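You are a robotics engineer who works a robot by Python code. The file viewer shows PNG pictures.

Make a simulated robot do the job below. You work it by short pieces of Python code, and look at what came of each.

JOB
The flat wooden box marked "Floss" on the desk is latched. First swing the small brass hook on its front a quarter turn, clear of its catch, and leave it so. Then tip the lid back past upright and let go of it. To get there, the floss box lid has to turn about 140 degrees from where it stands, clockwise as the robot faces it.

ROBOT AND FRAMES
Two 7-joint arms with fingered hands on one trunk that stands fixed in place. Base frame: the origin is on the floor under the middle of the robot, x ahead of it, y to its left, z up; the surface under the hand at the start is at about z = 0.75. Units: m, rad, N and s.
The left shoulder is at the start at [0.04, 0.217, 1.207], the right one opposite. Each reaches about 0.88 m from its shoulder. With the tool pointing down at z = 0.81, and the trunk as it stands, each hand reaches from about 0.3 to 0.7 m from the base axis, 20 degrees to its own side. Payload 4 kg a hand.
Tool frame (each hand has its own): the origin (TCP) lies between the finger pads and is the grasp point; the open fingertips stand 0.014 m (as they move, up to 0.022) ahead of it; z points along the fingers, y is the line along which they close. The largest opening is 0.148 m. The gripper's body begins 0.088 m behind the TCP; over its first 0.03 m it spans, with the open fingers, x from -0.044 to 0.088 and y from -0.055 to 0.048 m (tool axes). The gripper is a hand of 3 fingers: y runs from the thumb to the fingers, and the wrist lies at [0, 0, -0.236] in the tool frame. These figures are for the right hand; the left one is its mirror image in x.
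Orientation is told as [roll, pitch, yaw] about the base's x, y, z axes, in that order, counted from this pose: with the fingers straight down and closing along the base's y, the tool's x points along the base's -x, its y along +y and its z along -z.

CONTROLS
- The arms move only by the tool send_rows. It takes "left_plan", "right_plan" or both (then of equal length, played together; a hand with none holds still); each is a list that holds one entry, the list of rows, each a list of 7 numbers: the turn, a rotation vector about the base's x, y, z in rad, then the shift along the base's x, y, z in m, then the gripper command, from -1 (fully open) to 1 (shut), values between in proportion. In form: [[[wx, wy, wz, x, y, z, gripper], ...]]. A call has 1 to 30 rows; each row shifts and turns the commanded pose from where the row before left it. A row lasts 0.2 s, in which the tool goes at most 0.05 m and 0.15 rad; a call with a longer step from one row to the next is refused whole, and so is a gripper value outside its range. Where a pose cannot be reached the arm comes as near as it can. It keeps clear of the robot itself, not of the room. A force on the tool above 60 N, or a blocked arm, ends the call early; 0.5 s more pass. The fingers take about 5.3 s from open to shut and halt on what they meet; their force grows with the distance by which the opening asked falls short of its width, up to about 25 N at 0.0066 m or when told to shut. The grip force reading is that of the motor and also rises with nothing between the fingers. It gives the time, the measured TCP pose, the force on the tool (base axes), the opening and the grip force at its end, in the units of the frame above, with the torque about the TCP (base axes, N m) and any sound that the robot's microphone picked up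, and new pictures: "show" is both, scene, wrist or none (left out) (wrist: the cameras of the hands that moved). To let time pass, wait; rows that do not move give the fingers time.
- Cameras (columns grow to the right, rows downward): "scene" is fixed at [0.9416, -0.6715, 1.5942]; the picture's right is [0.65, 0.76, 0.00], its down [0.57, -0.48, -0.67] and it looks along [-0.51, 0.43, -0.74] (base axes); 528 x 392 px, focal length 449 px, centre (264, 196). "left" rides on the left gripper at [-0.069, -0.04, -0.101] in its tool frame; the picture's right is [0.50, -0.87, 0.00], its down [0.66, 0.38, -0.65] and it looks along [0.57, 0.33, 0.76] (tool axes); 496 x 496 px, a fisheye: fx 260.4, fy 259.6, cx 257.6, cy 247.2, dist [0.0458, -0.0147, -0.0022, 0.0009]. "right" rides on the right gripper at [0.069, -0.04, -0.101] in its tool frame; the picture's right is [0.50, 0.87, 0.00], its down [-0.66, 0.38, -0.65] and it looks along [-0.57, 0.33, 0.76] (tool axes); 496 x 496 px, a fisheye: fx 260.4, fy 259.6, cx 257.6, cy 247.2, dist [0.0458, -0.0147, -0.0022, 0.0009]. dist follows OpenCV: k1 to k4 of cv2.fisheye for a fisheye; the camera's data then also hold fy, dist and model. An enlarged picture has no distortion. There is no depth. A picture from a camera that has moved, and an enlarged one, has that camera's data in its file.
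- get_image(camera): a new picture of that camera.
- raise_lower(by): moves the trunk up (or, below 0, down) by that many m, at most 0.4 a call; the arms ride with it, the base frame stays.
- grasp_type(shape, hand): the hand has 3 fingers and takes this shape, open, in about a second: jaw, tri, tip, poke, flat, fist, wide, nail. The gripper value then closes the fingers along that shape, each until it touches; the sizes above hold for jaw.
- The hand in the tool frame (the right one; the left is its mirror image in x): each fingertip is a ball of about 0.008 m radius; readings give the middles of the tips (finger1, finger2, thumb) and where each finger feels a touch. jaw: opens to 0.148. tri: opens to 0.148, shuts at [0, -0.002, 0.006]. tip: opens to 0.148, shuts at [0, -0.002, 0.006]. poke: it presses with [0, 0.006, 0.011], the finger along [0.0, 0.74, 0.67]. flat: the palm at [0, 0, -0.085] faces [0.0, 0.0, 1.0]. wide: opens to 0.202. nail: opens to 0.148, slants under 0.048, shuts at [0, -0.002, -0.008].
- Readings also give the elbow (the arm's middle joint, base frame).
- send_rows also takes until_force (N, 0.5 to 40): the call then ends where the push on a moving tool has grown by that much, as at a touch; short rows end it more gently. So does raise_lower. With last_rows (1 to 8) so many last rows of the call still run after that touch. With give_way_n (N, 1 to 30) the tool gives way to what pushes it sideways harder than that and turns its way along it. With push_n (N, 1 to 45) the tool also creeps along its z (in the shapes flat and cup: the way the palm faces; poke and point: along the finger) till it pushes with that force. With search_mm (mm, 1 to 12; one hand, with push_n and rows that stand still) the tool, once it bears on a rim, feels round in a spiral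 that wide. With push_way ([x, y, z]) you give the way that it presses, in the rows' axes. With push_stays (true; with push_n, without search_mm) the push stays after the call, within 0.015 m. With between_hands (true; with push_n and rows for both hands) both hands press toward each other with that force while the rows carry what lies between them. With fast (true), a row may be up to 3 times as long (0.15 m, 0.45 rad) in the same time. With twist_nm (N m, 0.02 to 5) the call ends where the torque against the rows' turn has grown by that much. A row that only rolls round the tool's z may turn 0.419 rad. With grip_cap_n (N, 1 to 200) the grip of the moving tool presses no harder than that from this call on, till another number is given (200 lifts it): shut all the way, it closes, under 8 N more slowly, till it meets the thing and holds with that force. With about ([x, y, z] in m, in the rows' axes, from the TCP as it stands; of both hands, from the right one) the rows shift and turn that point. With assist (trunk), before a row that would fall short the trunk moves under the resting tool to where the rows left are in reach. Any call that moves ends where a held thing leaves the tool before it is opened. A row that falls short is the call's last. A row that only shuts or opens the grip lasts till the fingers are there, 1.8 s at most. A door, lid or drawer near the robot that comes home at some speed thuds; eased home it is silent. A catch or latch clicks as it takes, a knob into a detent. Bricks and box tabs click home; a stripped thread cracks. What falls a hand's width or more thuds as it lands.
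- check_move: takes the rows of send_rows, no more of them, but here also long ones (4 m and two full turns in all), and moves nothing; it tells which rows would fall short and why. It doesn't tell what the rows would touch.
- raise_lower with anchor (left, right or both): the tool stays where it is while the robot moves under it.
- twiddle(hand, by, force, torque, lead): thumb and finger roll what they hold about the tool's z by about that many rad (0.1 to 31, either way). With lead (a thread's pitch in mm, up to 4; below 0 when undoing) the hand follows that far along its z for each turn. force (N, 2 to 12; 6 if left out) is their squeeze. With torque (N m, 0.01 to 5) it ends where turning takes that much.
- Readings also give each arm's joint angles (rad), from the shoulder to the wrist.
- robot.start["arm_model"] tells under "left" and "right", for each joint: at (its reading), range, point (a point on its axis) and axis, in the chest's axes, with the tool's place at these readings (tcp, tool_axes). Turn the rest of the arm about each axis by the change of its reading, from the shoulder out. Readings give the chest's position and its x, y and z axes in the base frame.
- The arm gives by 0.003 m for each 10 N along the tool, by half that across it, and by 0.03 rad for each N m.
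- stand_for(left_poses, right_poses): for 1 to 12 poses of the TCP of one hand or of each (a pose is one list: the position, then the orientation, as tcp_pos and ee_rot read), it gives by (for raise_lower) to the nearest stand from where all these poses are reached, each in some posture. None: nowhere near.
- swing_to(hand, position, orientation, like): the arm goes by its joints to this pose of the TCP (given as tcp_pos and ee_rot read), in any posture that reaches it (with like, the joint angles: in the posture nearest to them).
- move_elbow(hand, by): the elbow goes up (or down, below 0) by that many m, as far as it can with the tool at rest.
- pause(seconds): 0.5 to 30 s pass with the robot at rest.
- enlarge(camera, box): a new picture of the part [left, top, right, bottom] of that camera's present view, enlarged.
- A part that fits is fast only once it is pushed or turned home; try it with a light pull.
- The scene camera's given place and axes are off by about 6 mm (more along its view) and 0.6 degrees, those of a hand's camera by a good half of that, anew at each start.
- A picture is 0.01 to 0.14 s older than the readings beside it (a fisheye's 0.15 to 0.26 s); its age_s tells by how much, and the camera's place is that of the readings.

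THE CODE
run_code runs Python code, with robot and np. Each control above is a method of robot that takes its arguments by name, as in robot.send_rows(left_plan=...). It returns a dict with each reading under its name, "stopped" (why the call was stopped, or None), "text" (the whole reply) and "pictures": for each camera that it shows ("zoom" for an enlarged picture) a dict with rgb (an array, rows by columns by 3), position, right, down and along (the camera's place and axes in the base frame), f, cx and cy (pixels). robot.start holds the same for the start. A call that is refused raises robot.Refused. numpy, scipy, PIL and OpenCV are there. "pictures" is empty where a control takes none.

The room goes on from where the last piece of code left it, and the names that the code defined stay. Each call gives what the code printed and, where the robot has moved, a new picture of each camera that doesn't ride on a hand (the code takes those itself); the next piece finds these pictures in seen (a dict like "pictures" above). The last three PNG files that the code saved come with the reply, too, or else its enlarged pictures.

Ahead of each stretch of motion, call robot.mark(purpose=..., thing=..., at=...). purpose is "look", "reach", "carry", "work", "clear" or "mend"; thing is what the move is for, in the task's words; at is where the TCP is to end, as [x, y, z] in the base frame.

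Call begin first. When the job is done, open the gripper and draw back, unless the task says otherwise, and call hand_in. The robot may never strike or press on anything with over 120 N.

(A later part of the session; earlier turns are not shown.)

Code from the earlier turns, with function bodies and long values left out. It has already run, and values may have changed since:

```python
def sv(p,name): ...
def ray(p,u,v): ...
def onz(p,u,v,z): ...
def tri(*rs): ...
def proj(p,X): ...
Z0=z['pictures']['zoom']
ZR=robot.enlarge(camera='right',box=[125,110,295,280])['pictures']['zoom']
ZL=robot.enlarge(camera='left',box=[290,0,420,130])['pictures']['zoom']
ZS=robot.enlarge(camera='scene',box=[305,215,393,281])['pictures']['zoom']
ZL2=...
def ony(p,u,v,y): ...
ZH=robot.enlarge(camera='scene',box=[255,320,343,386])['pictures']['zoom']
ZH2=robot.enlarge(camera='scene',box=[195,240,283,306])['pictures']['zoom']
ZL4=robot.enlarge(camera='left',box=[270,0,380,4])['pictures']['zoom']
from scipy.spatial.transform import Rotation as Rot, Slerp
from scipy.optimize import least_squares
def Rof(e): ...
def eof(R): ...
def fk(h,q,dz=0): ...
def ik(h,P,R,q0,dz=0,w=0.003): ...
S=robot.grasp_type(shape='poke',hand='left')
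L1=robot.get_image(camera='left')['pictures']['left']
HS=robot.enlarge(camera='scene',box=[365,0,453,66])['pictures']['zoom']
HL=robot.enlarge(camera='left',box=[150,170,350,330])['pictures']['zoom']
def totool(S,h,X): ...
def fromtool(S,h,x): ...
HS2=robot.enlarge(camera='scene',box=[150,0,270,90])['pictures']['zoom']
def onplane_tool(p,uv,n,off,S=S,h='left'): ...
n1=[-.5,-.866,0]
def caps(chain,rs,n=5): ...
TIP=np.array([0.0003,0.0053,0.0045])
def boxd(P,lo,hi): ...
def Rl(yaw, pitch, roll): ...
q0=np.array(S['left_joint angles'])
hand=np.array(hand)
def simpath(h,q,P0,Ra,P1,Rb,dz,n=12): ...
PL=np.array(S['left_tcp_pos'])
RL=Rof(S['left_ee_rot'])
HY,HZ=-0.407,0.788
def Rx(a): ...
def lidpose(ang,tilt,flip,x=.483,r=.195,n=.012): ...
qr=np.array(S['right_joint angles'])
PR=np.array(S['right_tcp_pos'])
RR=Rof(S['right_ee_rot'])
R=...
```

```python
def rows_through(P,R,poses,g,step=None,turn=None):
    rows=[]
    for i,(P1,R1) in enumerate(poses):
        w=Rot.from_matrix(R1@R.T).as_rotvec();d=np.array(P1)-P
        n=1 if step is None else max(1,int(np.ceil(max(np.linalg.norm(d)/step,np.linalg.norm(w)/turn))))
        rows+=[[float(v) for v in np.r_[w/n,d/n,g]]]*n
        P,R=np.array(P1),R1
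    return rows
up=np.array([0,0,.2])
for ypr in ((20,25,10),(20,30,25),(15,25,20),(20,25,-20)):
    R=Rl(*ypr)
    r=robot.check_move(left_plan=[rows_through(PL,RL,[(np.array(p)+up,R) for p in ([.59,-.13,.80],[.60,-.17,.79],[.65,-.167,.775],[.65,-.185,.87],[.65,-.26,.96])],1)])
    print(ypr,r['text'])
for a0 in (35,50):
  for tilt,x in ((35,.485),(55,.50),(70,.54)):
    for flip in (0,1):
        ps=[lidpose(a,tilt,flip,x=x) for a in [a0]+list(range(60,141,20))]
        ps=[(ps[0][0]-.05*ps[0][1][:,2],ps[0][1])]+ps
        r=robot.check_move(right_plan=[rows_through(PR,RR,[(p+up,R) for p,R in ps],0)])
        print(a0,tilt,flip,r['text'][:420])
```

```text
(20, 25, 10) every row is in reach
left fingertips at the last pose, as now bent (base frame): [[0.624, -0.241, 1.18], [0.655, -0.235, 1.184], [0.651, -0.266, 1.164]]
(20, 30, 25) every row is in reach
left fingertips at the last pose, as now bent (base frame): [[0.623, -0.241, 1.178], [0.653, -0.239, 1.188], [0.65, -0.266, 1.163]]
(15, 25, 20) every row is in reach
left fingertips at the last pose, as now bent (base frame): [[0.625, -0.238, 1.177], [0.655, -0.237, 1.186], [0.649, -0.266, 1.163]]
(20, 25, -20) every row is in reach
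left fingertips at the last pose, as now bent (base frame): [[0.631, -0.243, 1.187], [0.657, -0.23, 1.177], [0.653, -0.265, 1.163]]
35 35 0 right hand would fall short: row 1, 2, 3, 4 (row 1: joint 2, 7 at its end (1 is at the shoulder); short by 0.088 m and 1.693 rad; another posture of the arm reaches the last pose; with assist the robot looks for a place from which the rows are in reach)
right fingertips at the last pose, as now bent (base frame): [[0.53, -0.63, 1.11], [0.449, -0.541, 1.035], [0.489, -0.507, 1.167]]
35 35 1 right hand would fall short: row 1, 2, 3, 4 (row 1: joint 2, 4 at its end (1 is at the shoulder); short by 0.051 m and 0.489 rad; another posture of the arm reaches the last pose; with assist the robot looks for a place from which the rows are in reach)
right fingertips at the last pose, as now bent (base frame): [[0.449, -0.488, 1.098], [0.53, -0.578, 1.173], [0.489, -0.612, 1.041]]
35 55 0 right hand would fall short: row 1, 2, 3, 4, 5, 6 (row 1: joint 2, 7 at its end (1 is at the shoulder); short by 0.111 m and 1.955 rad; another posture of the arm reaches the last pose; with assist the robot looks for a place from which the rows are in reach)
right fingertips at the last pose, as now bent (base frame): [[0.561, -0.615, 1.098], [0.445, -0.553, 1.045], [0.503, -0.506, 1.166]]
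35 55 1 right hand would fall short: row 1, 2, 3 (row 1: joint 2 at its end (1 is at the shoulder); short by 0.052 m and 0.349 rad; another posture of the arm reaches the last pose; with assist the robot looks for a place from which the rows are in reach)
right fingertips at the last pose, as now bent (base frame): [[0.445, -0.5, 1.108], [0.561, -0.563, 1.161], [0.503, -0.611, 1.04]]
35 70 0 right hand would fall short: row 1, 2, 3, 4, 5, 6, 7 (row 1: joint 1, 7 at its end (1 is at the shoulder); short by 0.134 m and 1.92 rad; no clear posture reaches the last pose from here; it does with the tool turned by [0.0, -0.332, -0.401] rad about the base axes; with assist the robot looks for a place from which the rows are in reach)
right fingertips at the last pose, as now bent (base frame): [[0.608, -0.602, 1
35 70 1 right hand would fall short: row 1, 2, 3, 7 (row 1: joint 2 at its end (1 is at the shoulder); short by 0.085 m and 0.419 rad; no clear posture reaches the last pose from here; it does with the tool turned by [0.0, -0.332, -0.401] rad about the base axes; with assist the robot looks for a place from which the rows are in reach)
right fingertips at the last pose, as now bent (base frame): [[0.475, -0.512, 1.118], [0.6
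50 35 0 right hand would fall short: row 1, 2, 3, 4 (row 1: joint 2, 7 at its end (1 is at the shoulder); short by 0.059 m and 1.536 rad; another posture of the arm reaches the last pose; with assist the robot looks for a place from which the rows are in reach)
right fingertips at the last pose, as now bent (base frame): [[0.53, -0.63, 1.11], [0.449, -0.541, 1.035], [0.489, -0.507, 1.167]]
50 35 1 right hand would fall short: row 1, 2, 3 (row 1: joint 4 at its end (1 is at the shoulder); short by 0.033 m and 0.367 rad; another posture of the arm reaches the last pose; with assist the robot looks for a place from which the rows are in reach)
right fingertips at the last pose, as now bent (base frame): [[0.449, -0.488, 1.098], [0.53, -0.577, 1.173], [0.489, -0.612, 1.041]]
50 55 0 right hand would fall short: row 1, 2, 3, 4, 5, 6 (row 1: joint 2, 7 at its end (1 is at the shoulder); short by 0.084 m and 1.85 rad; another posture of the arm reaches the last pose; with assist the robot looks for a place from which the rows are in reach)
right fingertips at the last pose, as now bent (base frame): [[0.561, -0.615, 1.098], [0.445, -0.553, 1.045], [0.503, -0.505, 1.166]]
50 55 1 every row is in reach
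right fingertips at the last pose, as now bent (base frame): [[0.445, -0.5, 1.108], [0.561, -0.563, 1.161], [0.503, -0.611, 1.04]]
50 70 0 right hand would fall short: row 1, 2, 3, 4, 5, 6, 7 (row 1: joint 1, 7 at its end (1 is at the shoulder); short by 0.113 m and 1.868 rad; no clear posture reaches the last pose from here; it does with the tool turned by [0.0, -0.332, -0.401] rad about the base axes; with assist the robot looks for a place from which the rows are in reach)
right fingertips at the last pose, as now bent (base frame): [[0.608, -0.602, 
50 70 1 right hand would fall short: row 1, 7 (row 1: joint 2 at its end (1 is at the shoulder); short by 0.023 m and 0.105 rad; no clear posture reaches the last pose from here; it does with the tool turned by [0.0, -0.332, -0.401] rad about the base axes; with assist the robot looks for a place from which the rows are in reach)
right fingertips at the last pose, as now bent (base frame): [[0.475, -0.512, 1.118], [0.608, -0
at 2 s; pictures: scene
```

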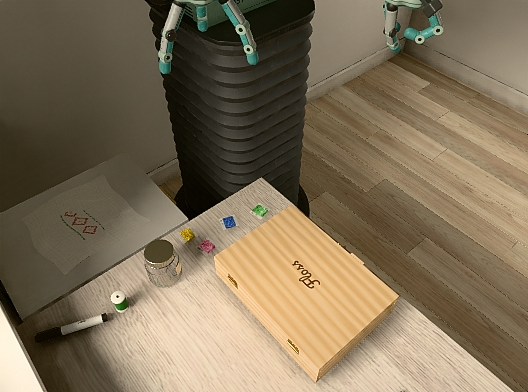

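```python
def cur(h): return np.array(S[h+'_tcp_pos']),Rof(S[h+'_ee_rot'])
def rep(h):
    print('stopped',S['stopped'],'t',S['t'],*[f"{k[len(h)+1:]}={S[k]}" for k in S if k.startswith(h)],'chest',S['chest position'],sep=' | ')
robot.mark(purpose='reach',thing='brass hook',at=[0.598,-0.170,0.79])
S=robot.raise_lower(by=-0.2);rep('left');rep('right')
RH=Rl(17,24,10)
rows=rows_through(*cur('left'),[([.58,-.105,.805],RH)],1,.035,.11)
print(len(rows),robot.check_move(left_plan=[rows])['text'])
R1=robot.get_image(camera='right')['pictures']['right'];sv(R1,'r.png')
ZR1=robot.enlarge(camera='right',box=[90,170,350,430])['pictures']['zoom'];sv(ZR1,'zr.png')
```

```text
stopped | None | t | 4.5 | tcp_pos=[0.504, 0.0193, 0.957] | ee_rot=[0.001, 0.001, -0.002] | contact_force=[0.3, -0.5, -0.4] | wrist_torque=[0.03, -0.03, 0.04] | gripper_width=0.0 | gripper_force=0.1 | shape=poke | fingertips=[[-0.0168, 0.0089, -0.0321], [0.016, 0.0089, -0.032], [-0.0004, 0.0002, 0.0063]] | joint angles=[1.934, 0.218, -1.529, 1.4, -1.998, 2.171, -1.112] | elbow=[0.3807, 0.2655, 1.1377] | chest | [0.0035, -0.0005, 1.0069]
stopped | None | t | 4.5 | tcp_pos=[0.3432, -0.2939, 1.0028] | ee_rot=[0.004, 0.001, 0.0] | contact_force=[0.3, -0.1, -0.7] | wrist_torque=[0.01, 0.0, -0.03] | gripper_width=0.1478 | gripper_force=0.1 | shape=jaw | fingertips=[[0.0709, 0.0417, 0.0063], [-0.0714, 0.0413, 0.0061], [-0.0002, -0.0825, 0.0061]] | joint angles=[-0.162, 2.409, 0.464, 2.073, -1.223, 1.604, 1.775] | elbow=[0.1107, -0.4514, 1.2822] | chest | [0.0035, -0.0005, 1.0069]
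28 every row is in reach
left fingertips at the last pose, as now bent (base frame): [[0.553, -0.082, 0.825], [0.584, -0.075, 0.83], [0.58, -0.107, 0.804]]
at 5 s; pictures: scene, r.png, zr.png
```

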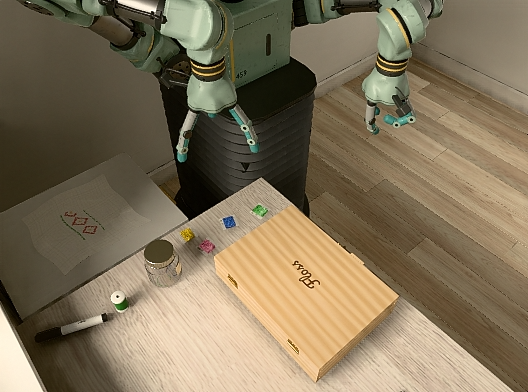

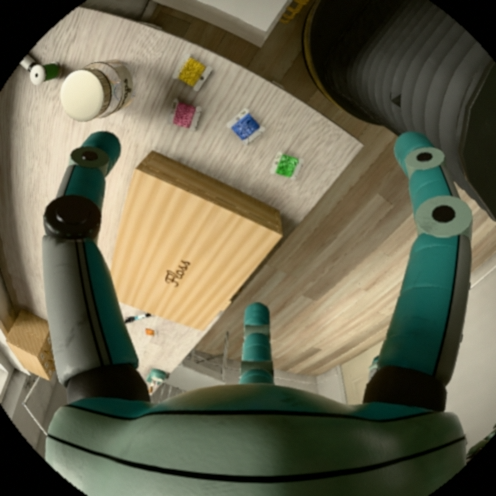

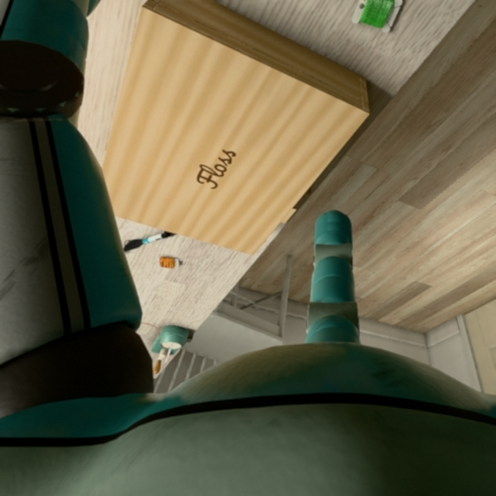

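```python
TIP=np.array(S['left_fingertips'][2]);q0=np.array(S['left_joint angles'])
for ypr in ((17,24,10),(17,24,-10),(12,24,-15),(17,24,25),(15,24,25),(15,22,30),(17,24,35)):
    R=Rl(*ypr);w=Rot.from_matrix(R@cur('left')[1].T).as_rotvec()
    qs,e=simpath('left',q0,*cur('left'),np.array([.58,-.105,.805]),R,-.2,24)
    qs2,e2=simpath('left',qs[-1],np.array([.58,-.105,.805]),R,np.array([.65,-.165,.775]),R,-.2,5)
    c=robot.check_move(left_plan=[rows_through(*cur('left'),[(p,R) for p in ([.58,-.105,.805],[.60,-.165,.79],[.65,-.165,.775],[.65,-.185,.87],[.65,-.26,.96])],1)])
    print(ypr,w,round(e,3),round(e2,3),qs[-1].round(2),qs2[-1].round(2),c['text'][:40])
print(c.keys())
```

```text
(17, 24, 10) [ 0.3838 -1.6102 -2.5473] 0.0 0.0 [ 1.64  0.36 -2.04  1.56 -2.78 -0.12 -2.01] [ 1.56  0.08 -2.11  1.03 -2.71 -0.4  -1.85] every row is in reach
left fingertips at
(17, 24, -10) [ 0.0902 -1.5218 -2.2843] 0.0 0.0 [ 1.68  0.35 -2.1   1.56 -2.38 -0.14 -2.02] [ 1.62  0.04 -2.27  1.03 -2.34 -0.46 -1.72] every row is in reach
left fingertips at
(12, 24, -15) [-0.0429 -1.524  -2.2843] 0.0 0.0 [ 1.78  0.26 -2.31  1.48 -2.12 -0.41 -1.97] [ 1.64 -0.04 -2.45  0.9  -2.16 -0.71 -1.57] every row is in reach
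left fingertips at
(17, 24, 25) [-0.5889  1.5404  2.537 ] 0.0 0.0 [ 0.82  0.17 -0.64  1.56 -2.3   1.28  1.85] [ 0.95 -0.05 -0.62  1.03 -2.18  1.15  1.57] every row is in reach
left fingertips at
(15, 24, 25) [-0.557   1.5369  2.5115] 0.0 0.0 [ 0.84  0.17 -0.65  1.53 -2.24  1.28  1.8 ] [ 0.98 -0.05 -0.64  0.98 -2.13  1.16  1.5 ] every row is in reach
left fingertips at
(15, 22, 30) [-0.6272  1.5198  2.4205] 0.0 0.0 [ 0.82  0.17 -0.64  1.53 -2.21  1.24  1.69] [ 0.96 -0.05 -0.63  0.98 -2.09  1.14  1.38] every row is in reach
left fingertips at
(17, 24, 35) [-0.6911  1.4212  2.4075] 0.0 0.0 [ 0.82  0.16 -0.63  1.56 -2.3   1.28  1.67] [ 0.95 -0.05 -0.62  1.03 -2.19  1.15  1.39] every row is in reach
left fingertips at
dict_keys(['stopped', 'text', 'every row is in reach', 'left fingertips at the last pose, as now bent (base frame)', 'pictures'])
at 5 s; pictures: scene
```

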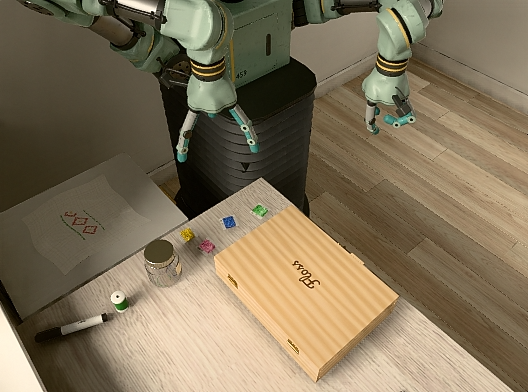

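```python
RH=Rl(17,24,25)
rows=rows_through(*cur('left'),[([.585,-.115,.805],RH)],1,.035,.13)
S=robot.send_rows(left_plan=[rows],show='wrist');rep('left')
L2=S['pictures']['left'];sv(L2,'l.png')
def zoomat(cam,X,half,name,ref=None):
    p=ref or robot.get_image(camera=cam)['pictures'][cam]
    u,v=proj(p,X);H,W=p['rgb'].shape[:2];hv=half*H/W
    b=[int(max(0,u-half)),int(max(0,v-hv)),int(min(W,u+half)),int(min(H,v+hv))]
    z=robot.enlarge(camera=cam,box=b)['pictures']['zoom'];sv(z,name);return z
A1=zoomat('left',[.625,-.18,.785],65,'z.png')
```

```text
stopped | None | t | 10.9 | tcp_pos=[0.5835, -0.1151, 0.8069] | ee_rot=[1.112, 0.393, -3.031] | contact_force=[0.3, 0.3, -0.8] | wrist_torque=[0.01, -0.02, 0.0] | gripper_width=0.0 | gripper_force=0.2 | shape=poke | fingertips=[[-0.0168, 0.0089, -0.0321], [0.016, 0.0089, -0.032], [-0.0004, 0.0002, 0.0063]] | joint angles=[0.845, 0.162, -0.674, 1.559, -2.292, 1.246, 1.89] | elbow=[0.3251, 0.2558, 0.7848] | joints allow a turn about the tool's z of=[5.236, -1.571] | chest | [0.0034, -0.0004, 1.0067]
at 11 s; pictures: scene, l.png, z.png
```

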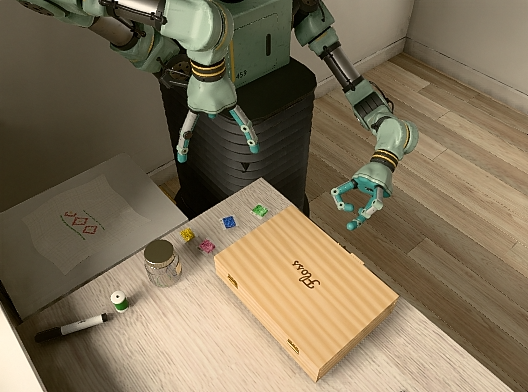

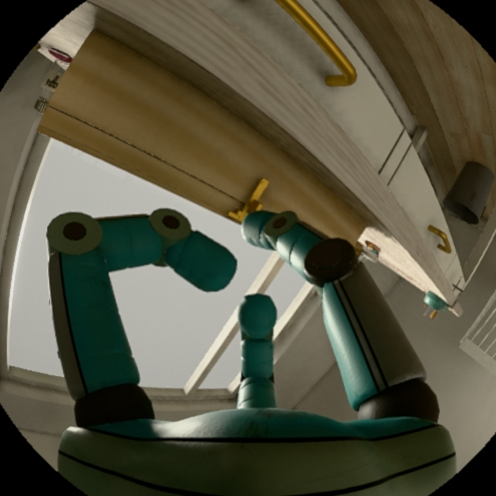

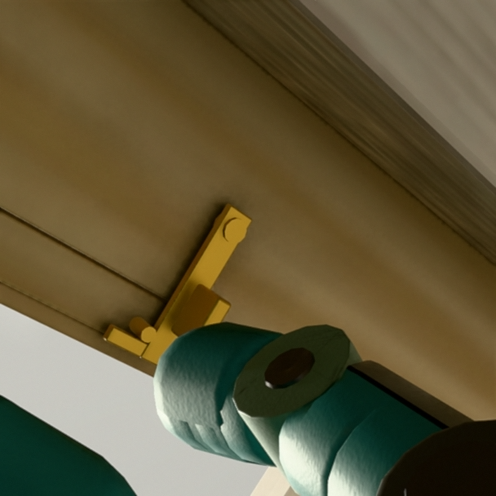

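```python
S2=S
A2=robot.enlarge(camera='left',box=[215,165,290,240])['pictures']['zoom'];sv(A2,'a2.png')
A3=robot.enlarge(camera='left',box=[20,20,140,140])['pictures']['zoom'];sv(A3,'a3.png')
A4=robot.enlarge(camera='scene',box=[305,203,393,269])['pictures']['zoom'];sv(A4,'a4.png')
print(L2['position'],proj(A4,fromtool(S,'left',TIP)),proj(A1,fromtool(S,'left',TIP)))
```

```text
[ 0.5069 -0.0142  0.7876] [260.7713 121.0127] [187.5772 383.3275]
at 11 s; pictures: a2.png, a3.png, a4.png
```

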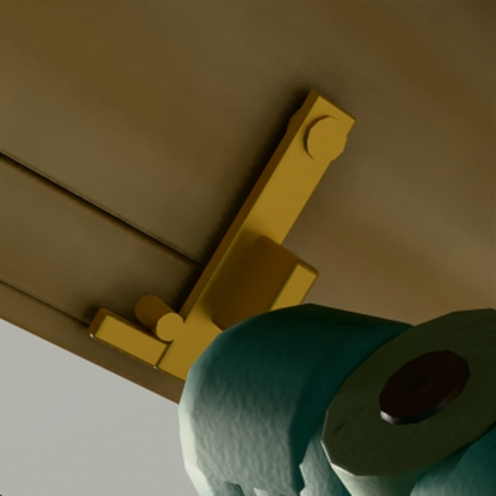

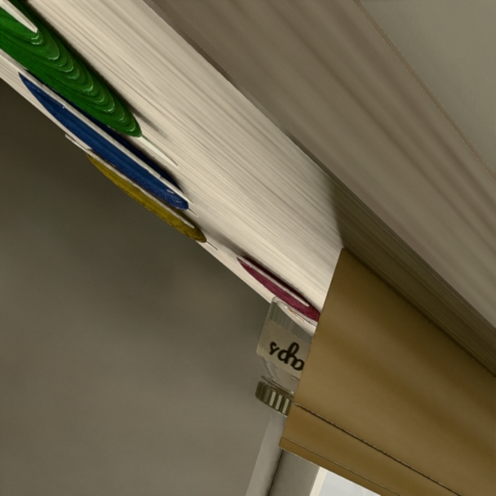

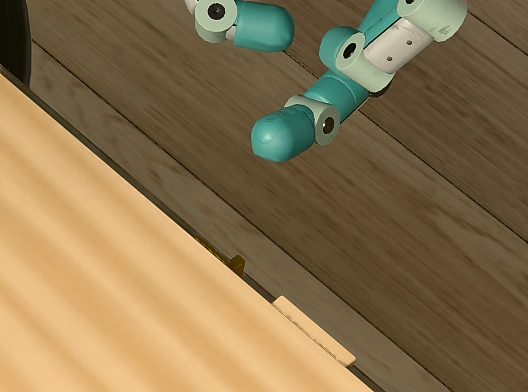

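```python
def corr(p,e):
    B=np.c_[p['right'],p['down'],p['along']];B2=B@Rot.from_rotvec(e[:3]).as_matrix()
    q=dict(p);q.update(position=np.array(p['position'])+B@e[3:],right=B2[:,0],down=B2[:,1],along=B2[:,2]);return q
names=['bill','armb','finb','piv','fint','fint2','tab1','tab2','h1','h2']
init=dict(bill=[.603,-.18,.802],armb=[.612,-.18,.765],finb=[.613,-.17,.785],piv=[.615,-.179,.77],fint=[.613,-.17,.797],fint2=[.617,-.17,.797],tab1=[.641,-.176,.803],tab2=[.677,-.176,.803],h1=[.523,-.407,.787],h2=[.707,-.407,.787])
obs=[('s',Z0,'fnt',(240,29)),('s',Z0,'fft',(446,206)),('s',ZH,'bft',(383,293)),('s',ZH,'bfb',(366,373)),('s',ZH2,'bnt',(116,97)),('s',ZH2,'bnb',(131,200)),
('r',ZR,'fnt',(438,225)),('r',ZR,'bnt',(171,76)),('r',ZR,'bft',(74,377)),('r',ZR,'fft',(284,457)),('r',ZR,'fnb',(436,195)),('r',ZR,'bnb',(194,53)),
('r',ZR1,'fnt',(370,113)),('r',ZR1,'fnb',(367,82)),('r',ZR1,'bnt',(143,7)),('r',ZR1,'fft',(250,254)),
('l',ZL,'fnt',(237,357)),('l',ZL,'fnb',(204,354)),('l',A3,'fnb',(342,247)),('l',A3,'fns',(294,404)),('l',A3,'fnt',(279,446)),
('l',ZL2,'bill',(351,177)),('l',A2,'bill',(94,337)),('l',ZL2,'armb',(254,179)),('l',A2,'armb',(319,95)),('l',ZL2,'finb',(220,165)),('l',A2,'finb',(300,263)),
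('l',ZL2,'piv',(249,153)),('l',A2,'piv',(326,139)),('l',ZL2,'fint',(242,128)),('l',ZL2,'fint2',(235,99)),('s',ZS,'fint',(238,184)),('s',ZS,'fint2',(245,189)),
('s',ZS,'tab1',(281,225)),('l',ZL4,'tab1',(264,87)),('r',ZR,'tab1',(344,379)),('s',ZS,'tab2',(356,287)),('r',ZR,'tab2',(329,402)),
('s',ZH2,'h1',(225,247)),('s',ZH,'h2',(225,161)),('r',ZR,'h1',(146,145)),('r',ZR,'h2',(91,318))]
tipobs=[('s',A4,fromtool(S2,'left',TIP),(274,138),.001),('l',A1,fromtool(S2,'left',TIP),(210,385),.001),('s',HS2,fromtool(robot.start,'right',[-.0002,-.0825,.0061]),(68,297),.0015),('s',HS2,fromtool(robot.start,'right',[-.0714,.0413,.0061]),(450,257),.0015)]
def unpack(v):
    E={'s':v[0:6],'l':v[6:12],'r':v[12:18]};x0,Lx,yf,Dy,yw,z0,zt,zs=v[18:26];P={}
    Rz=Rot.from_euler('z',yw).as_matrix()
    for a,dy in (('f',0),('b',-Dy)):
        for b,dx in (('n',0),('f',Lx)):
            for c,z in (('t',zt),('b',z0),('s',zs)): P[a+b+c]=np.array([x0,yf,z])+Rz@[dx,dy,0]
    for i,n in enumerate(names): P[n]=v[26+3*i:29+3*i]
    return E,P
def res(v):
    E,P=unpack(v);r=[]
    for c,p,n,uv in obs:
        q=corr(p,E[c]);d=(P[n]-q['position'])@q['along'];r+=list((proj(q,P[n])-uv)*d/p['f']/(.0004+.001*d))
    for c,p,X,uv,s in tipobs:
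        q=corr(p,E[c]);d=(X-q['position'])@q['along'];r+=list((proj(q,X)-uv)*d/p['f']/s)
    for c,k in (('s',1),('l',.6),('r',.6)): r+=list(E[c][:3]/(.008*k))+list(E[c][3:]/(.005*k))
    return np.array(r)
v0=np.r_[np.zeros(18),.458,.314,-.184,.22,0,.745,.803,.788,np.concatenate([init[n] for n in names])]
sol=least_squares(res,v0,x_scale=.003);E,PT=unpack(sol.x)
print(E,sol.x[18:26],np.abs(sol.fun).max(),np.sqrt(np.mean(sol.fun**2)))
sd=np.sqrt(np.diag(np.linalg.inv(sol.jac.T@sol.jac)));print(sd[18:38])
for n in names: print(n,PT[n])
A2c=corr(A2,E['l']);ZL2c=corr(ZL2,E['l'])
print('fin bottom far',ony(A2c,320,272,PT['finb'][1]),'fin root',ony(A2c,262,236,PT['armb'][1]),ony(A2c,210,318,PT['armb'][1]))
print('lid board seam',ony(corr(A3,E['l']),282,436,PT['fnt'][1]),'tab under',ony(corr(ZL4,E['l']),260,93,PT['tab1'][1]))
```

```text
{'s': array([ 0.0056, -0.0009,  0.0025, -0.0024, -0.001 ,  0.0033]), 'l': array([-0.0002,  0.0012,  0.0087, -0.0028, -0.0012,  0.0003]), 'r': array([-0.0095, -0.0042, -0.0083,  0.0018,  0.0026,  0.0017])} [ 0.4611  0.3082 -0.1837  0.2196 -0.0051  0.7511  0.8155  0.8008] 4.0261199940185435 0.8571814930666325
[0.0007 0.001  0.0008 0.0007 0.0034 0.0009 0.0008 0.0009 0.0007 0.0009
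 0.0009 0.0007 0.001  0.0009 0.0007 0.0009 0.0009 0.0007 0.001  0.0009]
bill [ 0.6012 -0.1795  0.813 ]
armb [ 0.6108 -0.1798  0.7764]
finb [ 0.6135 -0.1698  0.7936]
piv [ 0.6135 -0.1783  0.7802]
fint [ 0.6141 -0.17    0.8043]
fint2 [ 0.6171 -0.1698  0.8043]
tab1 [ 0.6397 -0.1777  0.8144]
tab2 [ 0.6739 -0.1769  0.8136]
h1 [ 0.5235 -0.4078  0.7992]
h2 [ 0.7047 -0.4078  0.7998]
fin bottom far [ 0.6165 -0.1698  0.7933] fin root [ 0.6139 -0.1798  0.7934] [ 0.6135 -0.1798  0.8048]
lid board seam [ 0.4611 -0.1837  0.8125] tab under [ 0.6398 -0.1777  0.8105]
at 11 s; pictures: none, as the robot has not moved
```

```python
def tipw(): return fromtool(S,'left',S['left_fingertips'][2])
def tipposes(pts,R): return [(np.array(p)-R@TIP,R) for p in pts]
rows=rows_through(*cur('left'),tipposes([[.596,-.163,.799]],RH),1,.012,.1)
S=robot.send_rows(left_plan=[rows],show='wrist');rep('left');print(tipw())
B1=robot.enlarge(camera='left',box=[190,150,330,290])['pictures']['zoom'];sv(B1,'a2.png')
B2=robot.enlarge(camera='scene',box=[305,215,393,281])['pictures']['zoom'];sv(B2,'a4.png')
B3=zoomat('right',[.61,-.17,.80],22,'a3.png')
for n in ('bill','piv','finb','armb'): print(n,proj(corr(B1,E['l']),PT[n]))
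print(proj(corr(B1,E['l']),tipw()),proj(corr(B2,E['s']),tipw()),proj(corr(B3,E['r']),tipw()))
```

```text
stopped | None | t | 12.1 | tcp_pos=[0.5952, -0.1556, 0.8004] | ee_rot=[1.113, 0.395, -3.031] | contact_force=[0.4, -0.6, 0.7] | wrist_torque=[0.01, -0.01, 0.02] | gripper_width=0.0 | gripper_force=0.2 | shape=poke | fingertips=[[-0.0168, 0.0089, -0.0321], [0.016, 0.0089, -0.032], [-0.0004, 0.0002, 0.0063]] | joint angles=[0.871, 0.065, -0.698, 1.44, -2.316, 1.194, 1.876] | elbow=[0.3334, 0.2238, 0.7912] | joints allow a turn about the tool's z of=[5.236, -1.571] | chest | [0.0035, -0.0007, 1.0067]
[ 0.5965 -0.1612  0.7978]
bill [179.9873 328.5568]
piv [329.4571 198.0742]
finb [314.6687 281.3168]
armb [326.3899 170.3187]
[256.1154 287.7494] [218.5986 152.7299] [308.3601 196.5234]
at 12 s; pictures: scene, a2.png, a4.png, a3.png
```

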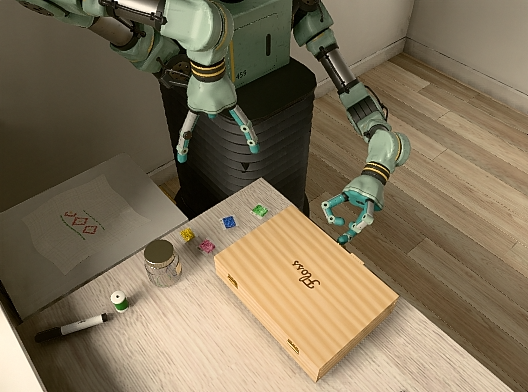

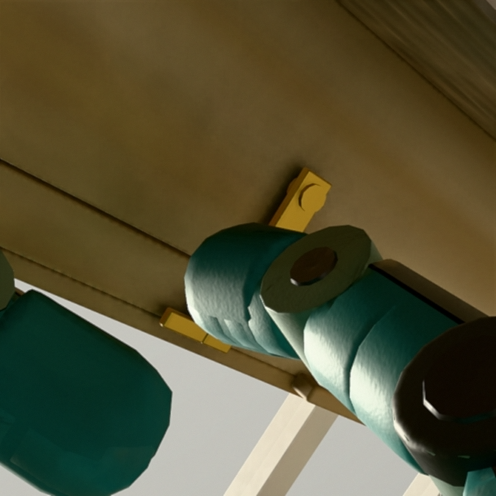

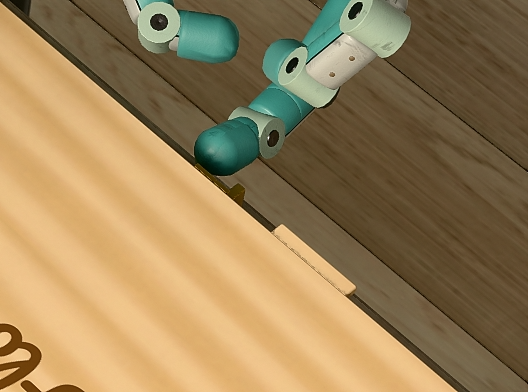

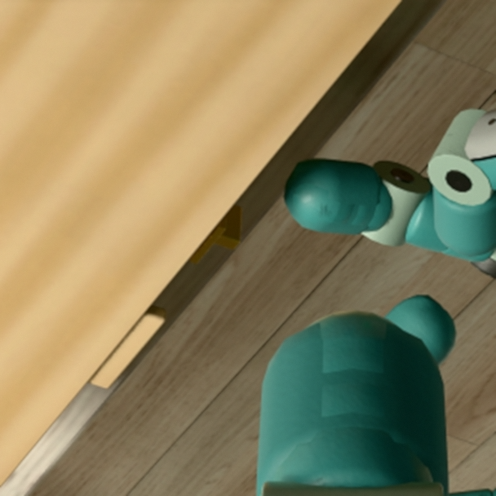

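```python
S3=S
obs+=[('l',B1,'bill',(163,326)),('l',B1,'piv',(312,197)),('l',B1,'armb',(309,170)),('r',B3,'fint',(240,241)),('r',B3,'fint2',(236,248)),('r',B3,'finb',(241,206)),('r',B3,'tab1',(165,319)),('r',B3,'tab2',(106,389))]
tipobs+=[('s',B2,tipw(),(222,149),.001),('r',B3,tipw(),(321,195),.001),('l',B1,tipw(),(244,284),.001)]
sol=least_squares(res,sol.x,x_scale=.003,loss='soft_l1');E,PT=unpack(sol.x)
print(E,sol.x[18:26],np.abs(sol.fun).max(),np.sqrt(np.mean(sol.fun**2)))
for n in names: print(n,PT[n])
print('tip seen',tri(ray(corr(B2,E['s']),222,149),ray(corr(B3,E['r']),321,195),ray(corr(B1,E['l']),244,284)),tipw())
for (c,p,n,uv),r in zip(obs,sol.fun.reshape(-1,2)):
    if np.abs(r).max()>1.7: print(c,n,uv,r)
print('tip radius',35*np.linalg.norm(tipw()-B3['position'])/B3['f'],27*np.linalg.norm(tipw()-B2['position'])/B2['f'],60*np.linalg.norm(tipw()-B1['position'])/B1['f'])
```

```text
{'s': array([ 0.0041, -0.0033,  0.0016, -0.0007, -0.0017,  0.0025]), 'l': array([ 0.0035, -0.0033,  0.0097, -0.001 , -0.0006,  0.0002]), 'r': array([-0.0099, -0.0038, -0.0087,  0.0008,  0.0025,  0.0007])} [ 0.4609  0.3084 -0.1845  0.22   -0.0016  0.7495  0.8154  0.8002] 5.598321549907538 1.0642754713884626
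bill [ 0.6016 -0.1808  0.813 ]
armb [ 0.6114 -0.1811  0.7764]
finb [ 0.6145 -0.1711  0.7929]
piv [ 0.6139 -0.1797  0.7803]
fint [ 0.6145 -0.1715  0.8043]
fint2 [ 0.6175 -0.1712  0.8044]
tab1 [ 0.64  -0.179  0.815]
tab2 [ 0.6745 -0.179   0.8154]
h1 [ 0.5239 -0.4089  0.7992]
h2 [ 0.7054 -0.4086  0.7999]
tip seen (array([ 0.5952, -0.1596,  0.7975]), [0.0008, 0.0006, 0.0009]) [ 0.5965 -0.1612  0.7978]
r fnb (436, 195) [-0.7002 -1.754 ]
r fnt (370, 113) [0.1446 2.065 ]
r fnb (367, 82) [-1.2034 -5.5983]
r fft (250, 254) [4.5317 0.3522]
l armb (319, 95) [-1.8084  0.2748]
l piv (326, 139) [-2.4998  0.0671]
r tab2 (329, 402) [-1.7639  0.2417]
l bill (163, 326) [3.1215 0.1036]
l piv (312, 197) [ 2.6029 -0.0429]
l armb (309, 170) [ 2.9561 -0.2028]
tip radius 0.008978707841708504 0.010183947683486816 0.009231304006759719
at 12 s; pictures: none, as the robot has not moved
```

```python
PV=np.array([.6155,0,.7803])
def hookpt(th,y=-.1725,r=.019,d=.010):
    t=np.radians(th);return PV+[r*np.sin(t)-d*np.cos(t),y,r*np.cos(t)+d*np.sin(t)]
def look():
    global B1,B2,B3
    B1=robot.enlarge(camera='left',box=[190,150,330,290])['pictures']['zoom'];sv(B1,'a2.png')
    B2=robot.enlarge(camera='scene',box=[305,215,393,281])['pictures']['zoom'];sv(B2,'a4.png')
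    B3=zoomat('right',[.62,-.175,.80],22,'a3.png')
rows=rows_through(*cur('left'),tipposes([[.598,-.169,.799],[.601,-.1725,.7993]],RH),1,.004,.1)
S=robot.send_rows(left_plan=[rows],until_force=2.5);rep('left');print(tipw())
if S['stopped'] is None:
    robot.mark(purpose='work',thing='brass hook',at=[float(v) for v in hookpt(90)-RH@TIP])
    rows=rows_through(*cur('left'),tipposes([hookpt(a) for a in range(0,46,9)],RH),1,.004,.1)
    S=robot.send_rows(left_plan=[rows],until_force=6);rep('left');print(tipw(),hookpt(45))
look()
```

```text
stopped | None | t | 13.3 | tcp_pos=[0.5989, -0.1675, 0.8021] | ee_rot=[1.113, 0.393, -3.029] | contact_force=[-0.4, -0.7, 0.7] | wrist_torque=[0.01, 0.0, 0.01] | gripper_width=0.0 | gripper_force=0.0 | shape=poke | fingertips=[[-0.0168, 0.0089, -0.0321], [0.016, 0.0089, -0.032], [-0.0004, 0.0002, 0.0063]] | joint angles=[0.887, 0.037, -0.702, 1.4, -2.318, 1.185, 1.873] | elbow=[0.3395, 0.2106, 0.7967] | joints allow a turn about the tool's z of=[5.061, -1.571] | chest | [0.0035, -0.0007, 1.0067]
[ 0.6002 -0.1731  0.7995]
stopped | None | t | 15.3 | tcp_pos=[0.6207, -0.1665, 0.8039] | ee_rot=[1.12, 0.398, -3.033] | contact_force=[-0.9, -0.3, -0.6] | wrist_torque=[0.03, 0.0, 0.0] | gripper_width=0.0 | gripper_force=0.0 | shape=poke | fingertips=[[-0.0168, 0.0089, -0.0321], [0.016, 0.0089, -0.032], [-0.0004, 0.0002, 0.0063]] | joint angles=[0.93, 0.014, -0.686, 1.278, -2.25, 1.169, 1.775] | elbow=[0.3486, 0.2017, 0.8081] | joints allow a turn about the tool's z of=[4.887, -1.571] | chest | [0.0035, -0.0007, 1.0067]
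[ 0.6219 -0.1722  0.8014] [ 0.6219 -0.1725  0.8008]
at 15 s; pictures: scene, a2.png, a4.png, a3.png
```

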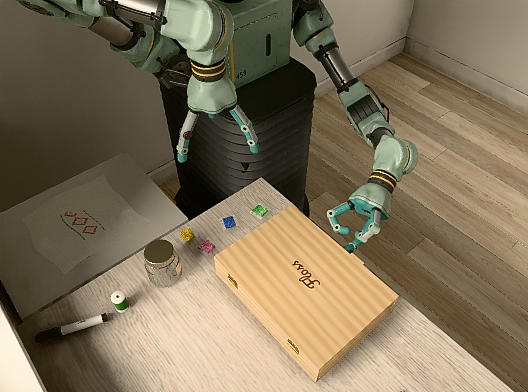

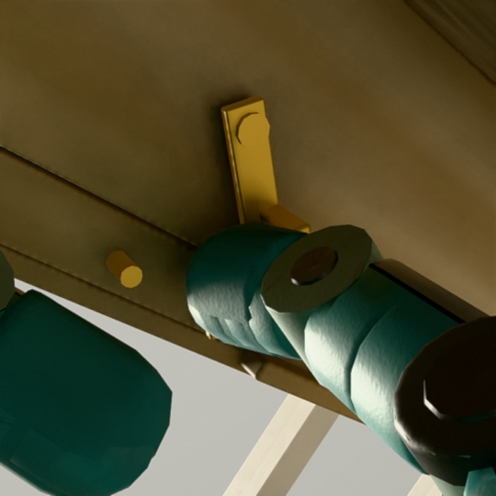

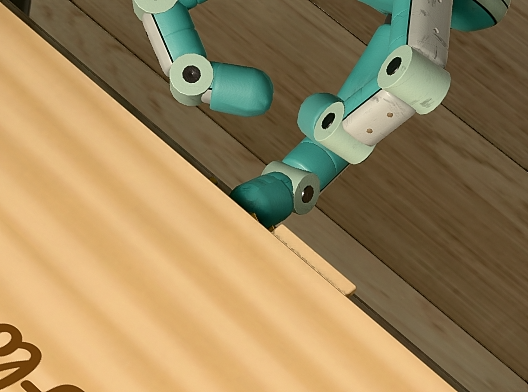

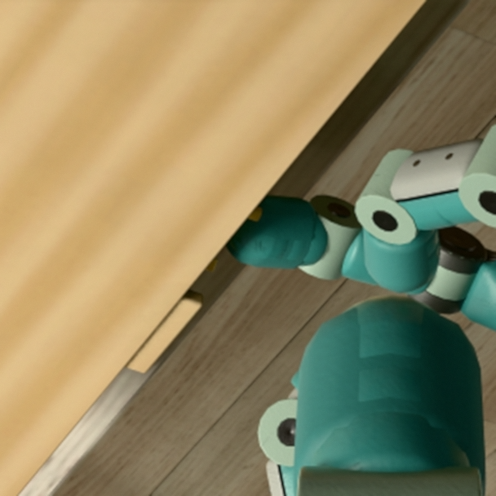

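```python
def hookang(p,a,b):
    q=corr(p,E['l']);A,B=ony(q,*a,-.181),ony(q,*b,-.181);return np.degrees(np.arctan2(B[0]-A[0],B[2]-A[2])),A
print(hookang(B1,(227,108),(246,221)),hookang(B1,(263,99),(277,203)),ony(corr(B1,E['l']),254,129,-.1797))
rows=rows_through(*cur('left'),tipposes([hookpt(a) for a in (54,63,72,81,88)],RH),1,.004,.1)
S=robot.send_rows(left_plan=[rows],until_force=4);rep('left');print(tipw(),hookpt(88))
B1=robot.enlarge(camera='left',box=[170,150,310,290])['pictures']['zoom'];sv(B1,'a2.png')
B2=robot.enlarge(camera='scene',box=[305,215,393,281])['pictures']['zoom'];sv(B2,'a4.png')
B3=zoomat('right',[.62,-.175,.80],22,'a3.png')
```

```text
(np.float64(45.25720684450559), array([ 0.6077, -0.181 ,  0.7798])) (np.float64(44.75923659514438), array([ 0.6122, -0.181 ,  0.7758])) [ 0.6127 -0.1797  0.7803]
stopped | None | t | 16.9 | tcp_pos=[0.6332, -0.1663, 0.794] | ee_rot=[1.11, 0.399, -3.042] | contact_force=[-0.9, 0.4, 0.6] | wrist_torque=[-0.01, 0.02, 0.0] | gripper_width=0.0 | gripper_force=0.1 | shape=poke | fingertips=[[-0.0168, 0.0089, -0.0321], [0.016, 0.0089, -0.032], [-0.0004, 0.0002, 0.0063]] | joint angles=[0.949, -0.003, -0.682, 1.189, -2.215, 1.155, 1.709] | elbow=[0.3525, 0.197, 0.8126] | joints allow a turn about the tool's z of=[4.887, -1.571] | chest | [0.0036, -0.0007, 1.0067]
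[ 0.6344 -0.1719  0.7914] [ 0.6341 -0.1725  0.791 ]
at 17 s; pictures: scene, a2.png, a4.png, a3.png
```

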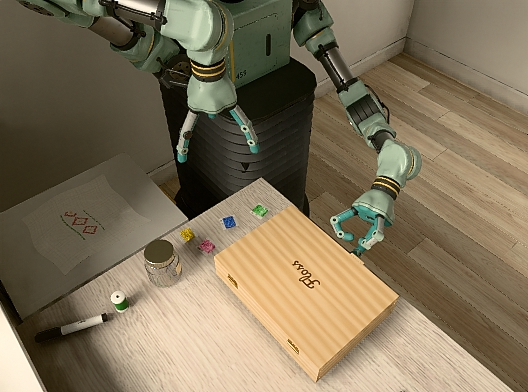

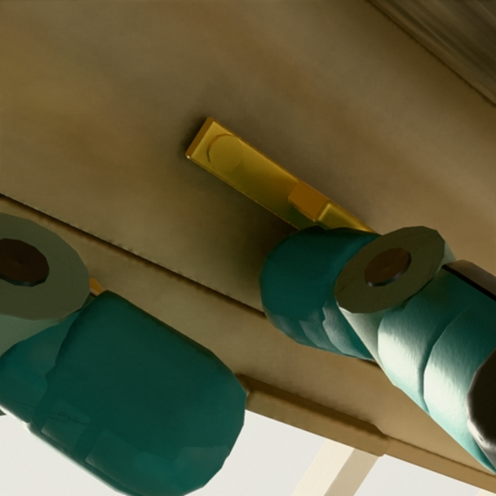

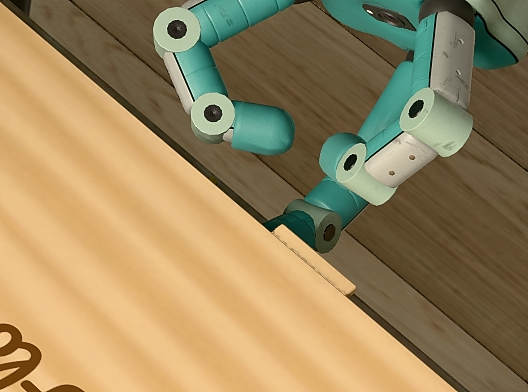

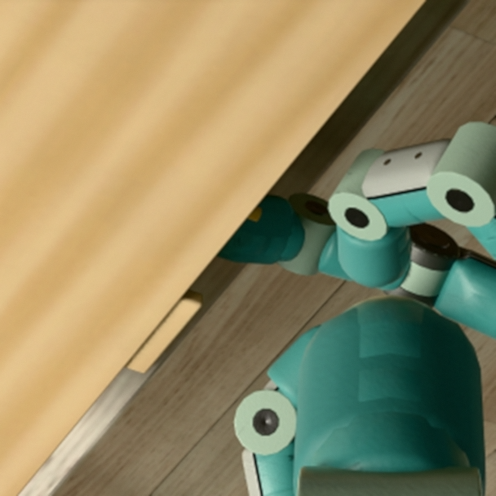

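```python
print(hookang(B1,(215,120),(372,230)),hookang(B1,(191,160),(296,226)),'seam',hookang(B1,(2,194),(260,314)))
q=corr(B1,E['l'])
print('pivot',ony(q,226,153,-.1797))
print('tab root',ony(q,242,375,-.185),ony(q,376,427,-.185),'lid top',ony(q,495,503,-.185))
for y in (-.177,-.179,-.181): print('tab outer',ony(q,252,388,y),ony(q,388,440,y),ony(q,381,456,y))
T=robot.enlarge(camera='left',box=[228,240,288,300])['pictures']['zoom'];sv(T,'z.png')
q=corr(B3,E['r']);print(onz(q,184,297,.8154),onz(q,202,303,.8154),onz(q,128,367,.8154),onz(q,144,373,.8154))
q=corr(B2,E['s']);print(onz(q,272,232,.8154),onz(q,281,225,.8154),onz(q,347,295,.8154),onz(q,356,287,.8154))
```

```text
(np.float64(86.2073799203729), array([ 0.6098, -0.181 ,  0.7767])) (np.float64(86.90477815267137), array([ 0.6095, -0.181 ,  0.7832])) seam (np.float64(88.9812195225229), array([ 0.5885, -0.181 ,  0.7989]))
pivot [ 0.6131 -0.1797  0.7799]
tab root [ 0.6393 -0.185   0.8118] [ 0.6739 -0.185   0.8121] lid top [ 0.7204 -0.185   0.8193]
tab outer [ 0.6367 -0.177   0.8108] [ 0.6703 -0.177   0.8111] [ 0.6711 -0.177   0.8146]
tab outer [ 0.6382 -0.179   0.8114] [ 0.6724 -0.179   0.8118] [ 0.6732 -0.179   0.8153]
tab outer [ 0.6397 -0.181   0.8121] [ 0.6745 -0.181   0.8125] [ 0.6753 -0.181   0.8161]
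[ 0.6394 -0.1847  0.8154] [ 0.6393 -0.1796  0.8154] [ 0.6746 -0.184   0.8154] [ 0.675  -0.1792  0.8154]
[ 0.6402 -0.1845  0.8154] [ 0.6402 -0.1798  0.8154] [ 0.6748 -0.1843  0.8154] [ 0.6747 -0.1795  0.8154]
at 17 s; pictures: z.png
```

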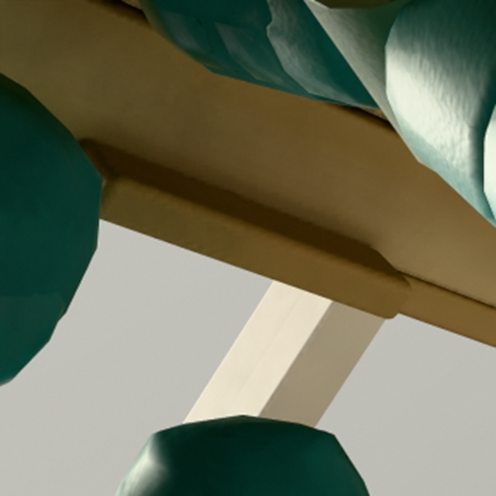

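```python
HY,HZ=-0.4075,0.8002
def gp(a,tilt,lead=0,x=.487,r=.196,n=.008):
    return lidpose(a,tilt,1,x=x,r=r,n=n)[0],lidpose(a+lead,tilt,1)[1]
for a0,lead in ((35,15),(35,25),(40,15),(45,10),(45,15),(50,0),(50,10),(55,0)):
  for tilt in (45,55):
        ps=[gp(a0,tilt,lead)]+[gp(a,tilt,0) for a in range(80,146,15)]
        ps=[(ps[0][0]-.06*ps[0][1][:,2],ps[0][1])]+ps
        r=robot.check_move(right_plan=[rows_through(*cur('right'),ps,0)])
        print(a0,lead,tilt,r['text'].split('\n')[0][:150])
```

```text
35 15 45 right hand would fall short: row 1, 2 (row 1: joint 2, 4, 5 at its end (1 is at the shoulder); short by 0.01 m and 0.07 rad; another posture of the ar
35 15 55 right hand would fall short: row 1, 2 (row 1: joint 2, 5 at its end (1 is at the shoulder); short by 0.017 m and 0.105 rad; another posture of the arm
35 25 45 right hand would fall short: row 1 (row 1: joint 2, 4 at its end (1 is at the shoulder); short by 0.006 m and 0.052 rad; another posture of the arm re
35 25 55 every row is in reach
40 15 45 every row is in reach
40 15 55 every row is in reach
45 10 45 every row is in reach
45 10 55 every row is in reach
45 15 45 every row is in reach
45 15 55 every row is in reach
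50 0 45 every row is in reach
50 0 55 every row is in reach
50 10 45 every row is in reach
50 10 55 every row is in reach
55 0 45 every row is in reach
55 0 55 every row is in reach
at 17 s; pictures: scene
```

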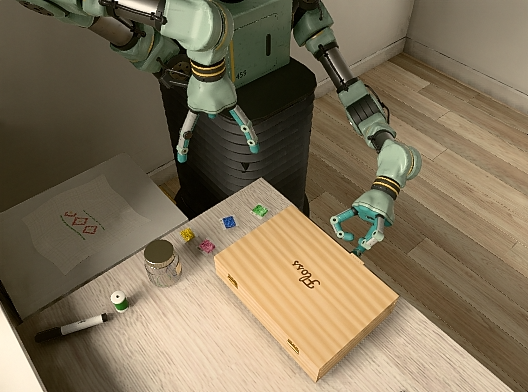

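```python
S=robot.send_rows(left_plan=[[[0,0,0,.0002,0,-.0014,1]]]);rep('left');print(tipw())
B1=robot.enlarge(camera='left',box=[170,150,310,290])['pictures']['zoom'];sv(B1,'a2.png')
```

```text
stopped | None | t | 17.8 | tcp_pos=[0.6332, -0.1671, 0.7928] | ee_rot=[1.11, 0.399, -3.042] | contact_force=[-0.6, 0.5, 1.4] | wrist_torque=[-0.01, 0.01, -0.02] | gripper_width=0.0 | gripper_force=0.0 | shape=poke | fingertips=[[-0.0168, 0.0089, -0.0321], [0.016, 0.0089, -0.032], [-0.0004, 0.0002, 0.0063]] | touch=[None, None, [-0.0033, -0.0083, 0.0081]] | joint angles=[0.948, -0.005, -0.682, 1.183, -2.213, 1.152, 1.703] | elbow=[0.3503, 0.193, 0.8156] | joints allow a turn about the tool's z of=[4.887, -1.571] | chest | [0.0035, -0.0006, 1.0067]
[ 0.6344 -0.1727  0.7902]
at 18 s; pictures: scene, a2.png
```

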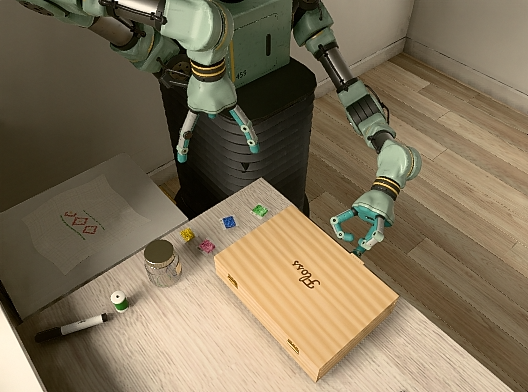

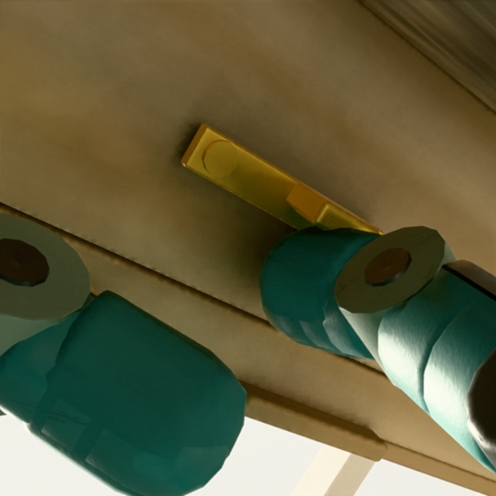

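```python
print(hookang(B1,(210,126),(382,232)),hookang(B1,(186,166),(296,227)),'seam',hookang(B1,(2,203),(264,321)))
def resample(P0,R0_,poses,n,g):
    Ps=np.array([P0]+[p for p,_ in poses]);Rs=Rot.from_matrix([R0_]+[r for _,r in poses])
    s=np.r_[0,np.cumsum(np.linalg.norm(np.diff(Ps,axis=0),axis=1)+1e-9)];sl=Slerp(s,Rs)
    ps=[(np.array([np.interp(t,s,Ps[:,k]) for k in range(3)]),sl(t).as_matrix()) for t in np.linspace(0,s[-1],n+1)[1:]]
    return rows_through(P0,R0_,ps,g)
G=gp(45,50,8);PRE=(G[0]-.06*G[1][:,2],G[1])
lr=resample(*cur('left'),tipposes([[.636,-.170,.795],[.646,-.168,.798],[.656,-.169,.799],[.660,-.173,.8]],RH),14,1)
rr=resample(*cur('right'),[PRE],14,0.05)
c=robot.check_move(left_plan=[lr],right_plan=[rr]);print(c['text'],rr[0])
if 'fall short' not in c['text']:
    robot.mark(purpose='reach',thing='floss box lid',at=[float(v) for v in np.array([.660,-.177,.8])-RH@TIP])
    S=robot.send_rows(left_plan=[lr],right_plan=[rr],show='wrist');rep('left');rep('right');print(tipw(),PRE[0])
    sv(S['pictures']['right'],'r.png')
    B1=robot.enlarge(camera='left',box=[170,150,310,290])['pictures']['zoom'];sv(B1,'a2.png')
    B3=zoomat('right',[.65,-.175,.80],22,'a3.png')
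```

```text
(np.float64(88.92908707268937), array([ 0.6094, -0.181 ,  0.7765])) (np.float64(89.44668498466109), array([ 0.6092, -0.181 ,  0.783 ])) seam (np.float64(89.36425050419629), array([ 0.5892, -0.181 ,  0.7985]))
every row is in reach
left fingertips at the last pose, as now bent (base frame): [[0.633, -0.145, 0.816], [0.663, -0.142, 0.828], [0.661, -0.172, 0.799]]
right fingertips at the last pose, as now bent (base frame): [[0.398, -0.244, 0.917], [0.506, -0.189, 0.99], [0.452, -0.315, 1.027]] [-0.04447997622368209, -0.048204365571298965, 0.016022118309633477, 0.007502338815629117, 0.0033212212942385633, -0.0015030570689278377, 0.05]
stopped | None | t | 21.9 | tcp_pos=[0.6599, -0.1678, 0.8011] | ee_rot=[1.108, 0.399, -3.032] | contact_force=[-0.3, 0.5, -0.6] | wrist_torque=[0.0, 0.04, 0.01] | gripper_width=0.0 | gripper_force=0.1 | shape=poke | fingertips=[[-0.0168, 0.0089, -0.0321], [0.016, 0.0089, -0.032], [-0.0004, 0.0002, 0.0063]] | joint angles=[1.016, -0.04, -0.663, 1.04, -2.166, 1.148, 1.627] | elbow=[0.3634, 0.1819, 0.8358] | joints allow a turn about the tool's z of=[4.712, -1.745] | chest | [0.0038, -0.0003, 1.0069]
stopped | None | t | 21.9 | tcp_pos=[0.4479, -0.2459, 0.9814] | ee_rot=[-0.78, -0.542, 0.467] | contact_force=[-1.0, -0.4, 0.3] | wrist_torque=[0.02, 0.0, -0.01] | gripper_width=0.0693 | gripper_force=0.1 | shape=jaw | fingertips=[[0.0365, 0.0205, 0.0058], [-0.0368, 0.0217, 0.0067], [0.0001, -0.043, 0.0055]] | joint angles=[-0.75, 2.562, 1.115, 2.438, -2.52, 2.159, 2.269] | elbow=[0.2691, -0.3916, 1.2341] | joints allow a turn about the tool's z of=[1.047, -5.236] | chest | [0.0038, -0.0003, 1.0069]
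[ 0.6612 -0.1734  0.7985] [ 0.4484 -0.2469  0.9812]
at 22 s; pictures: scene, r.png, a2.png, a3.png
```

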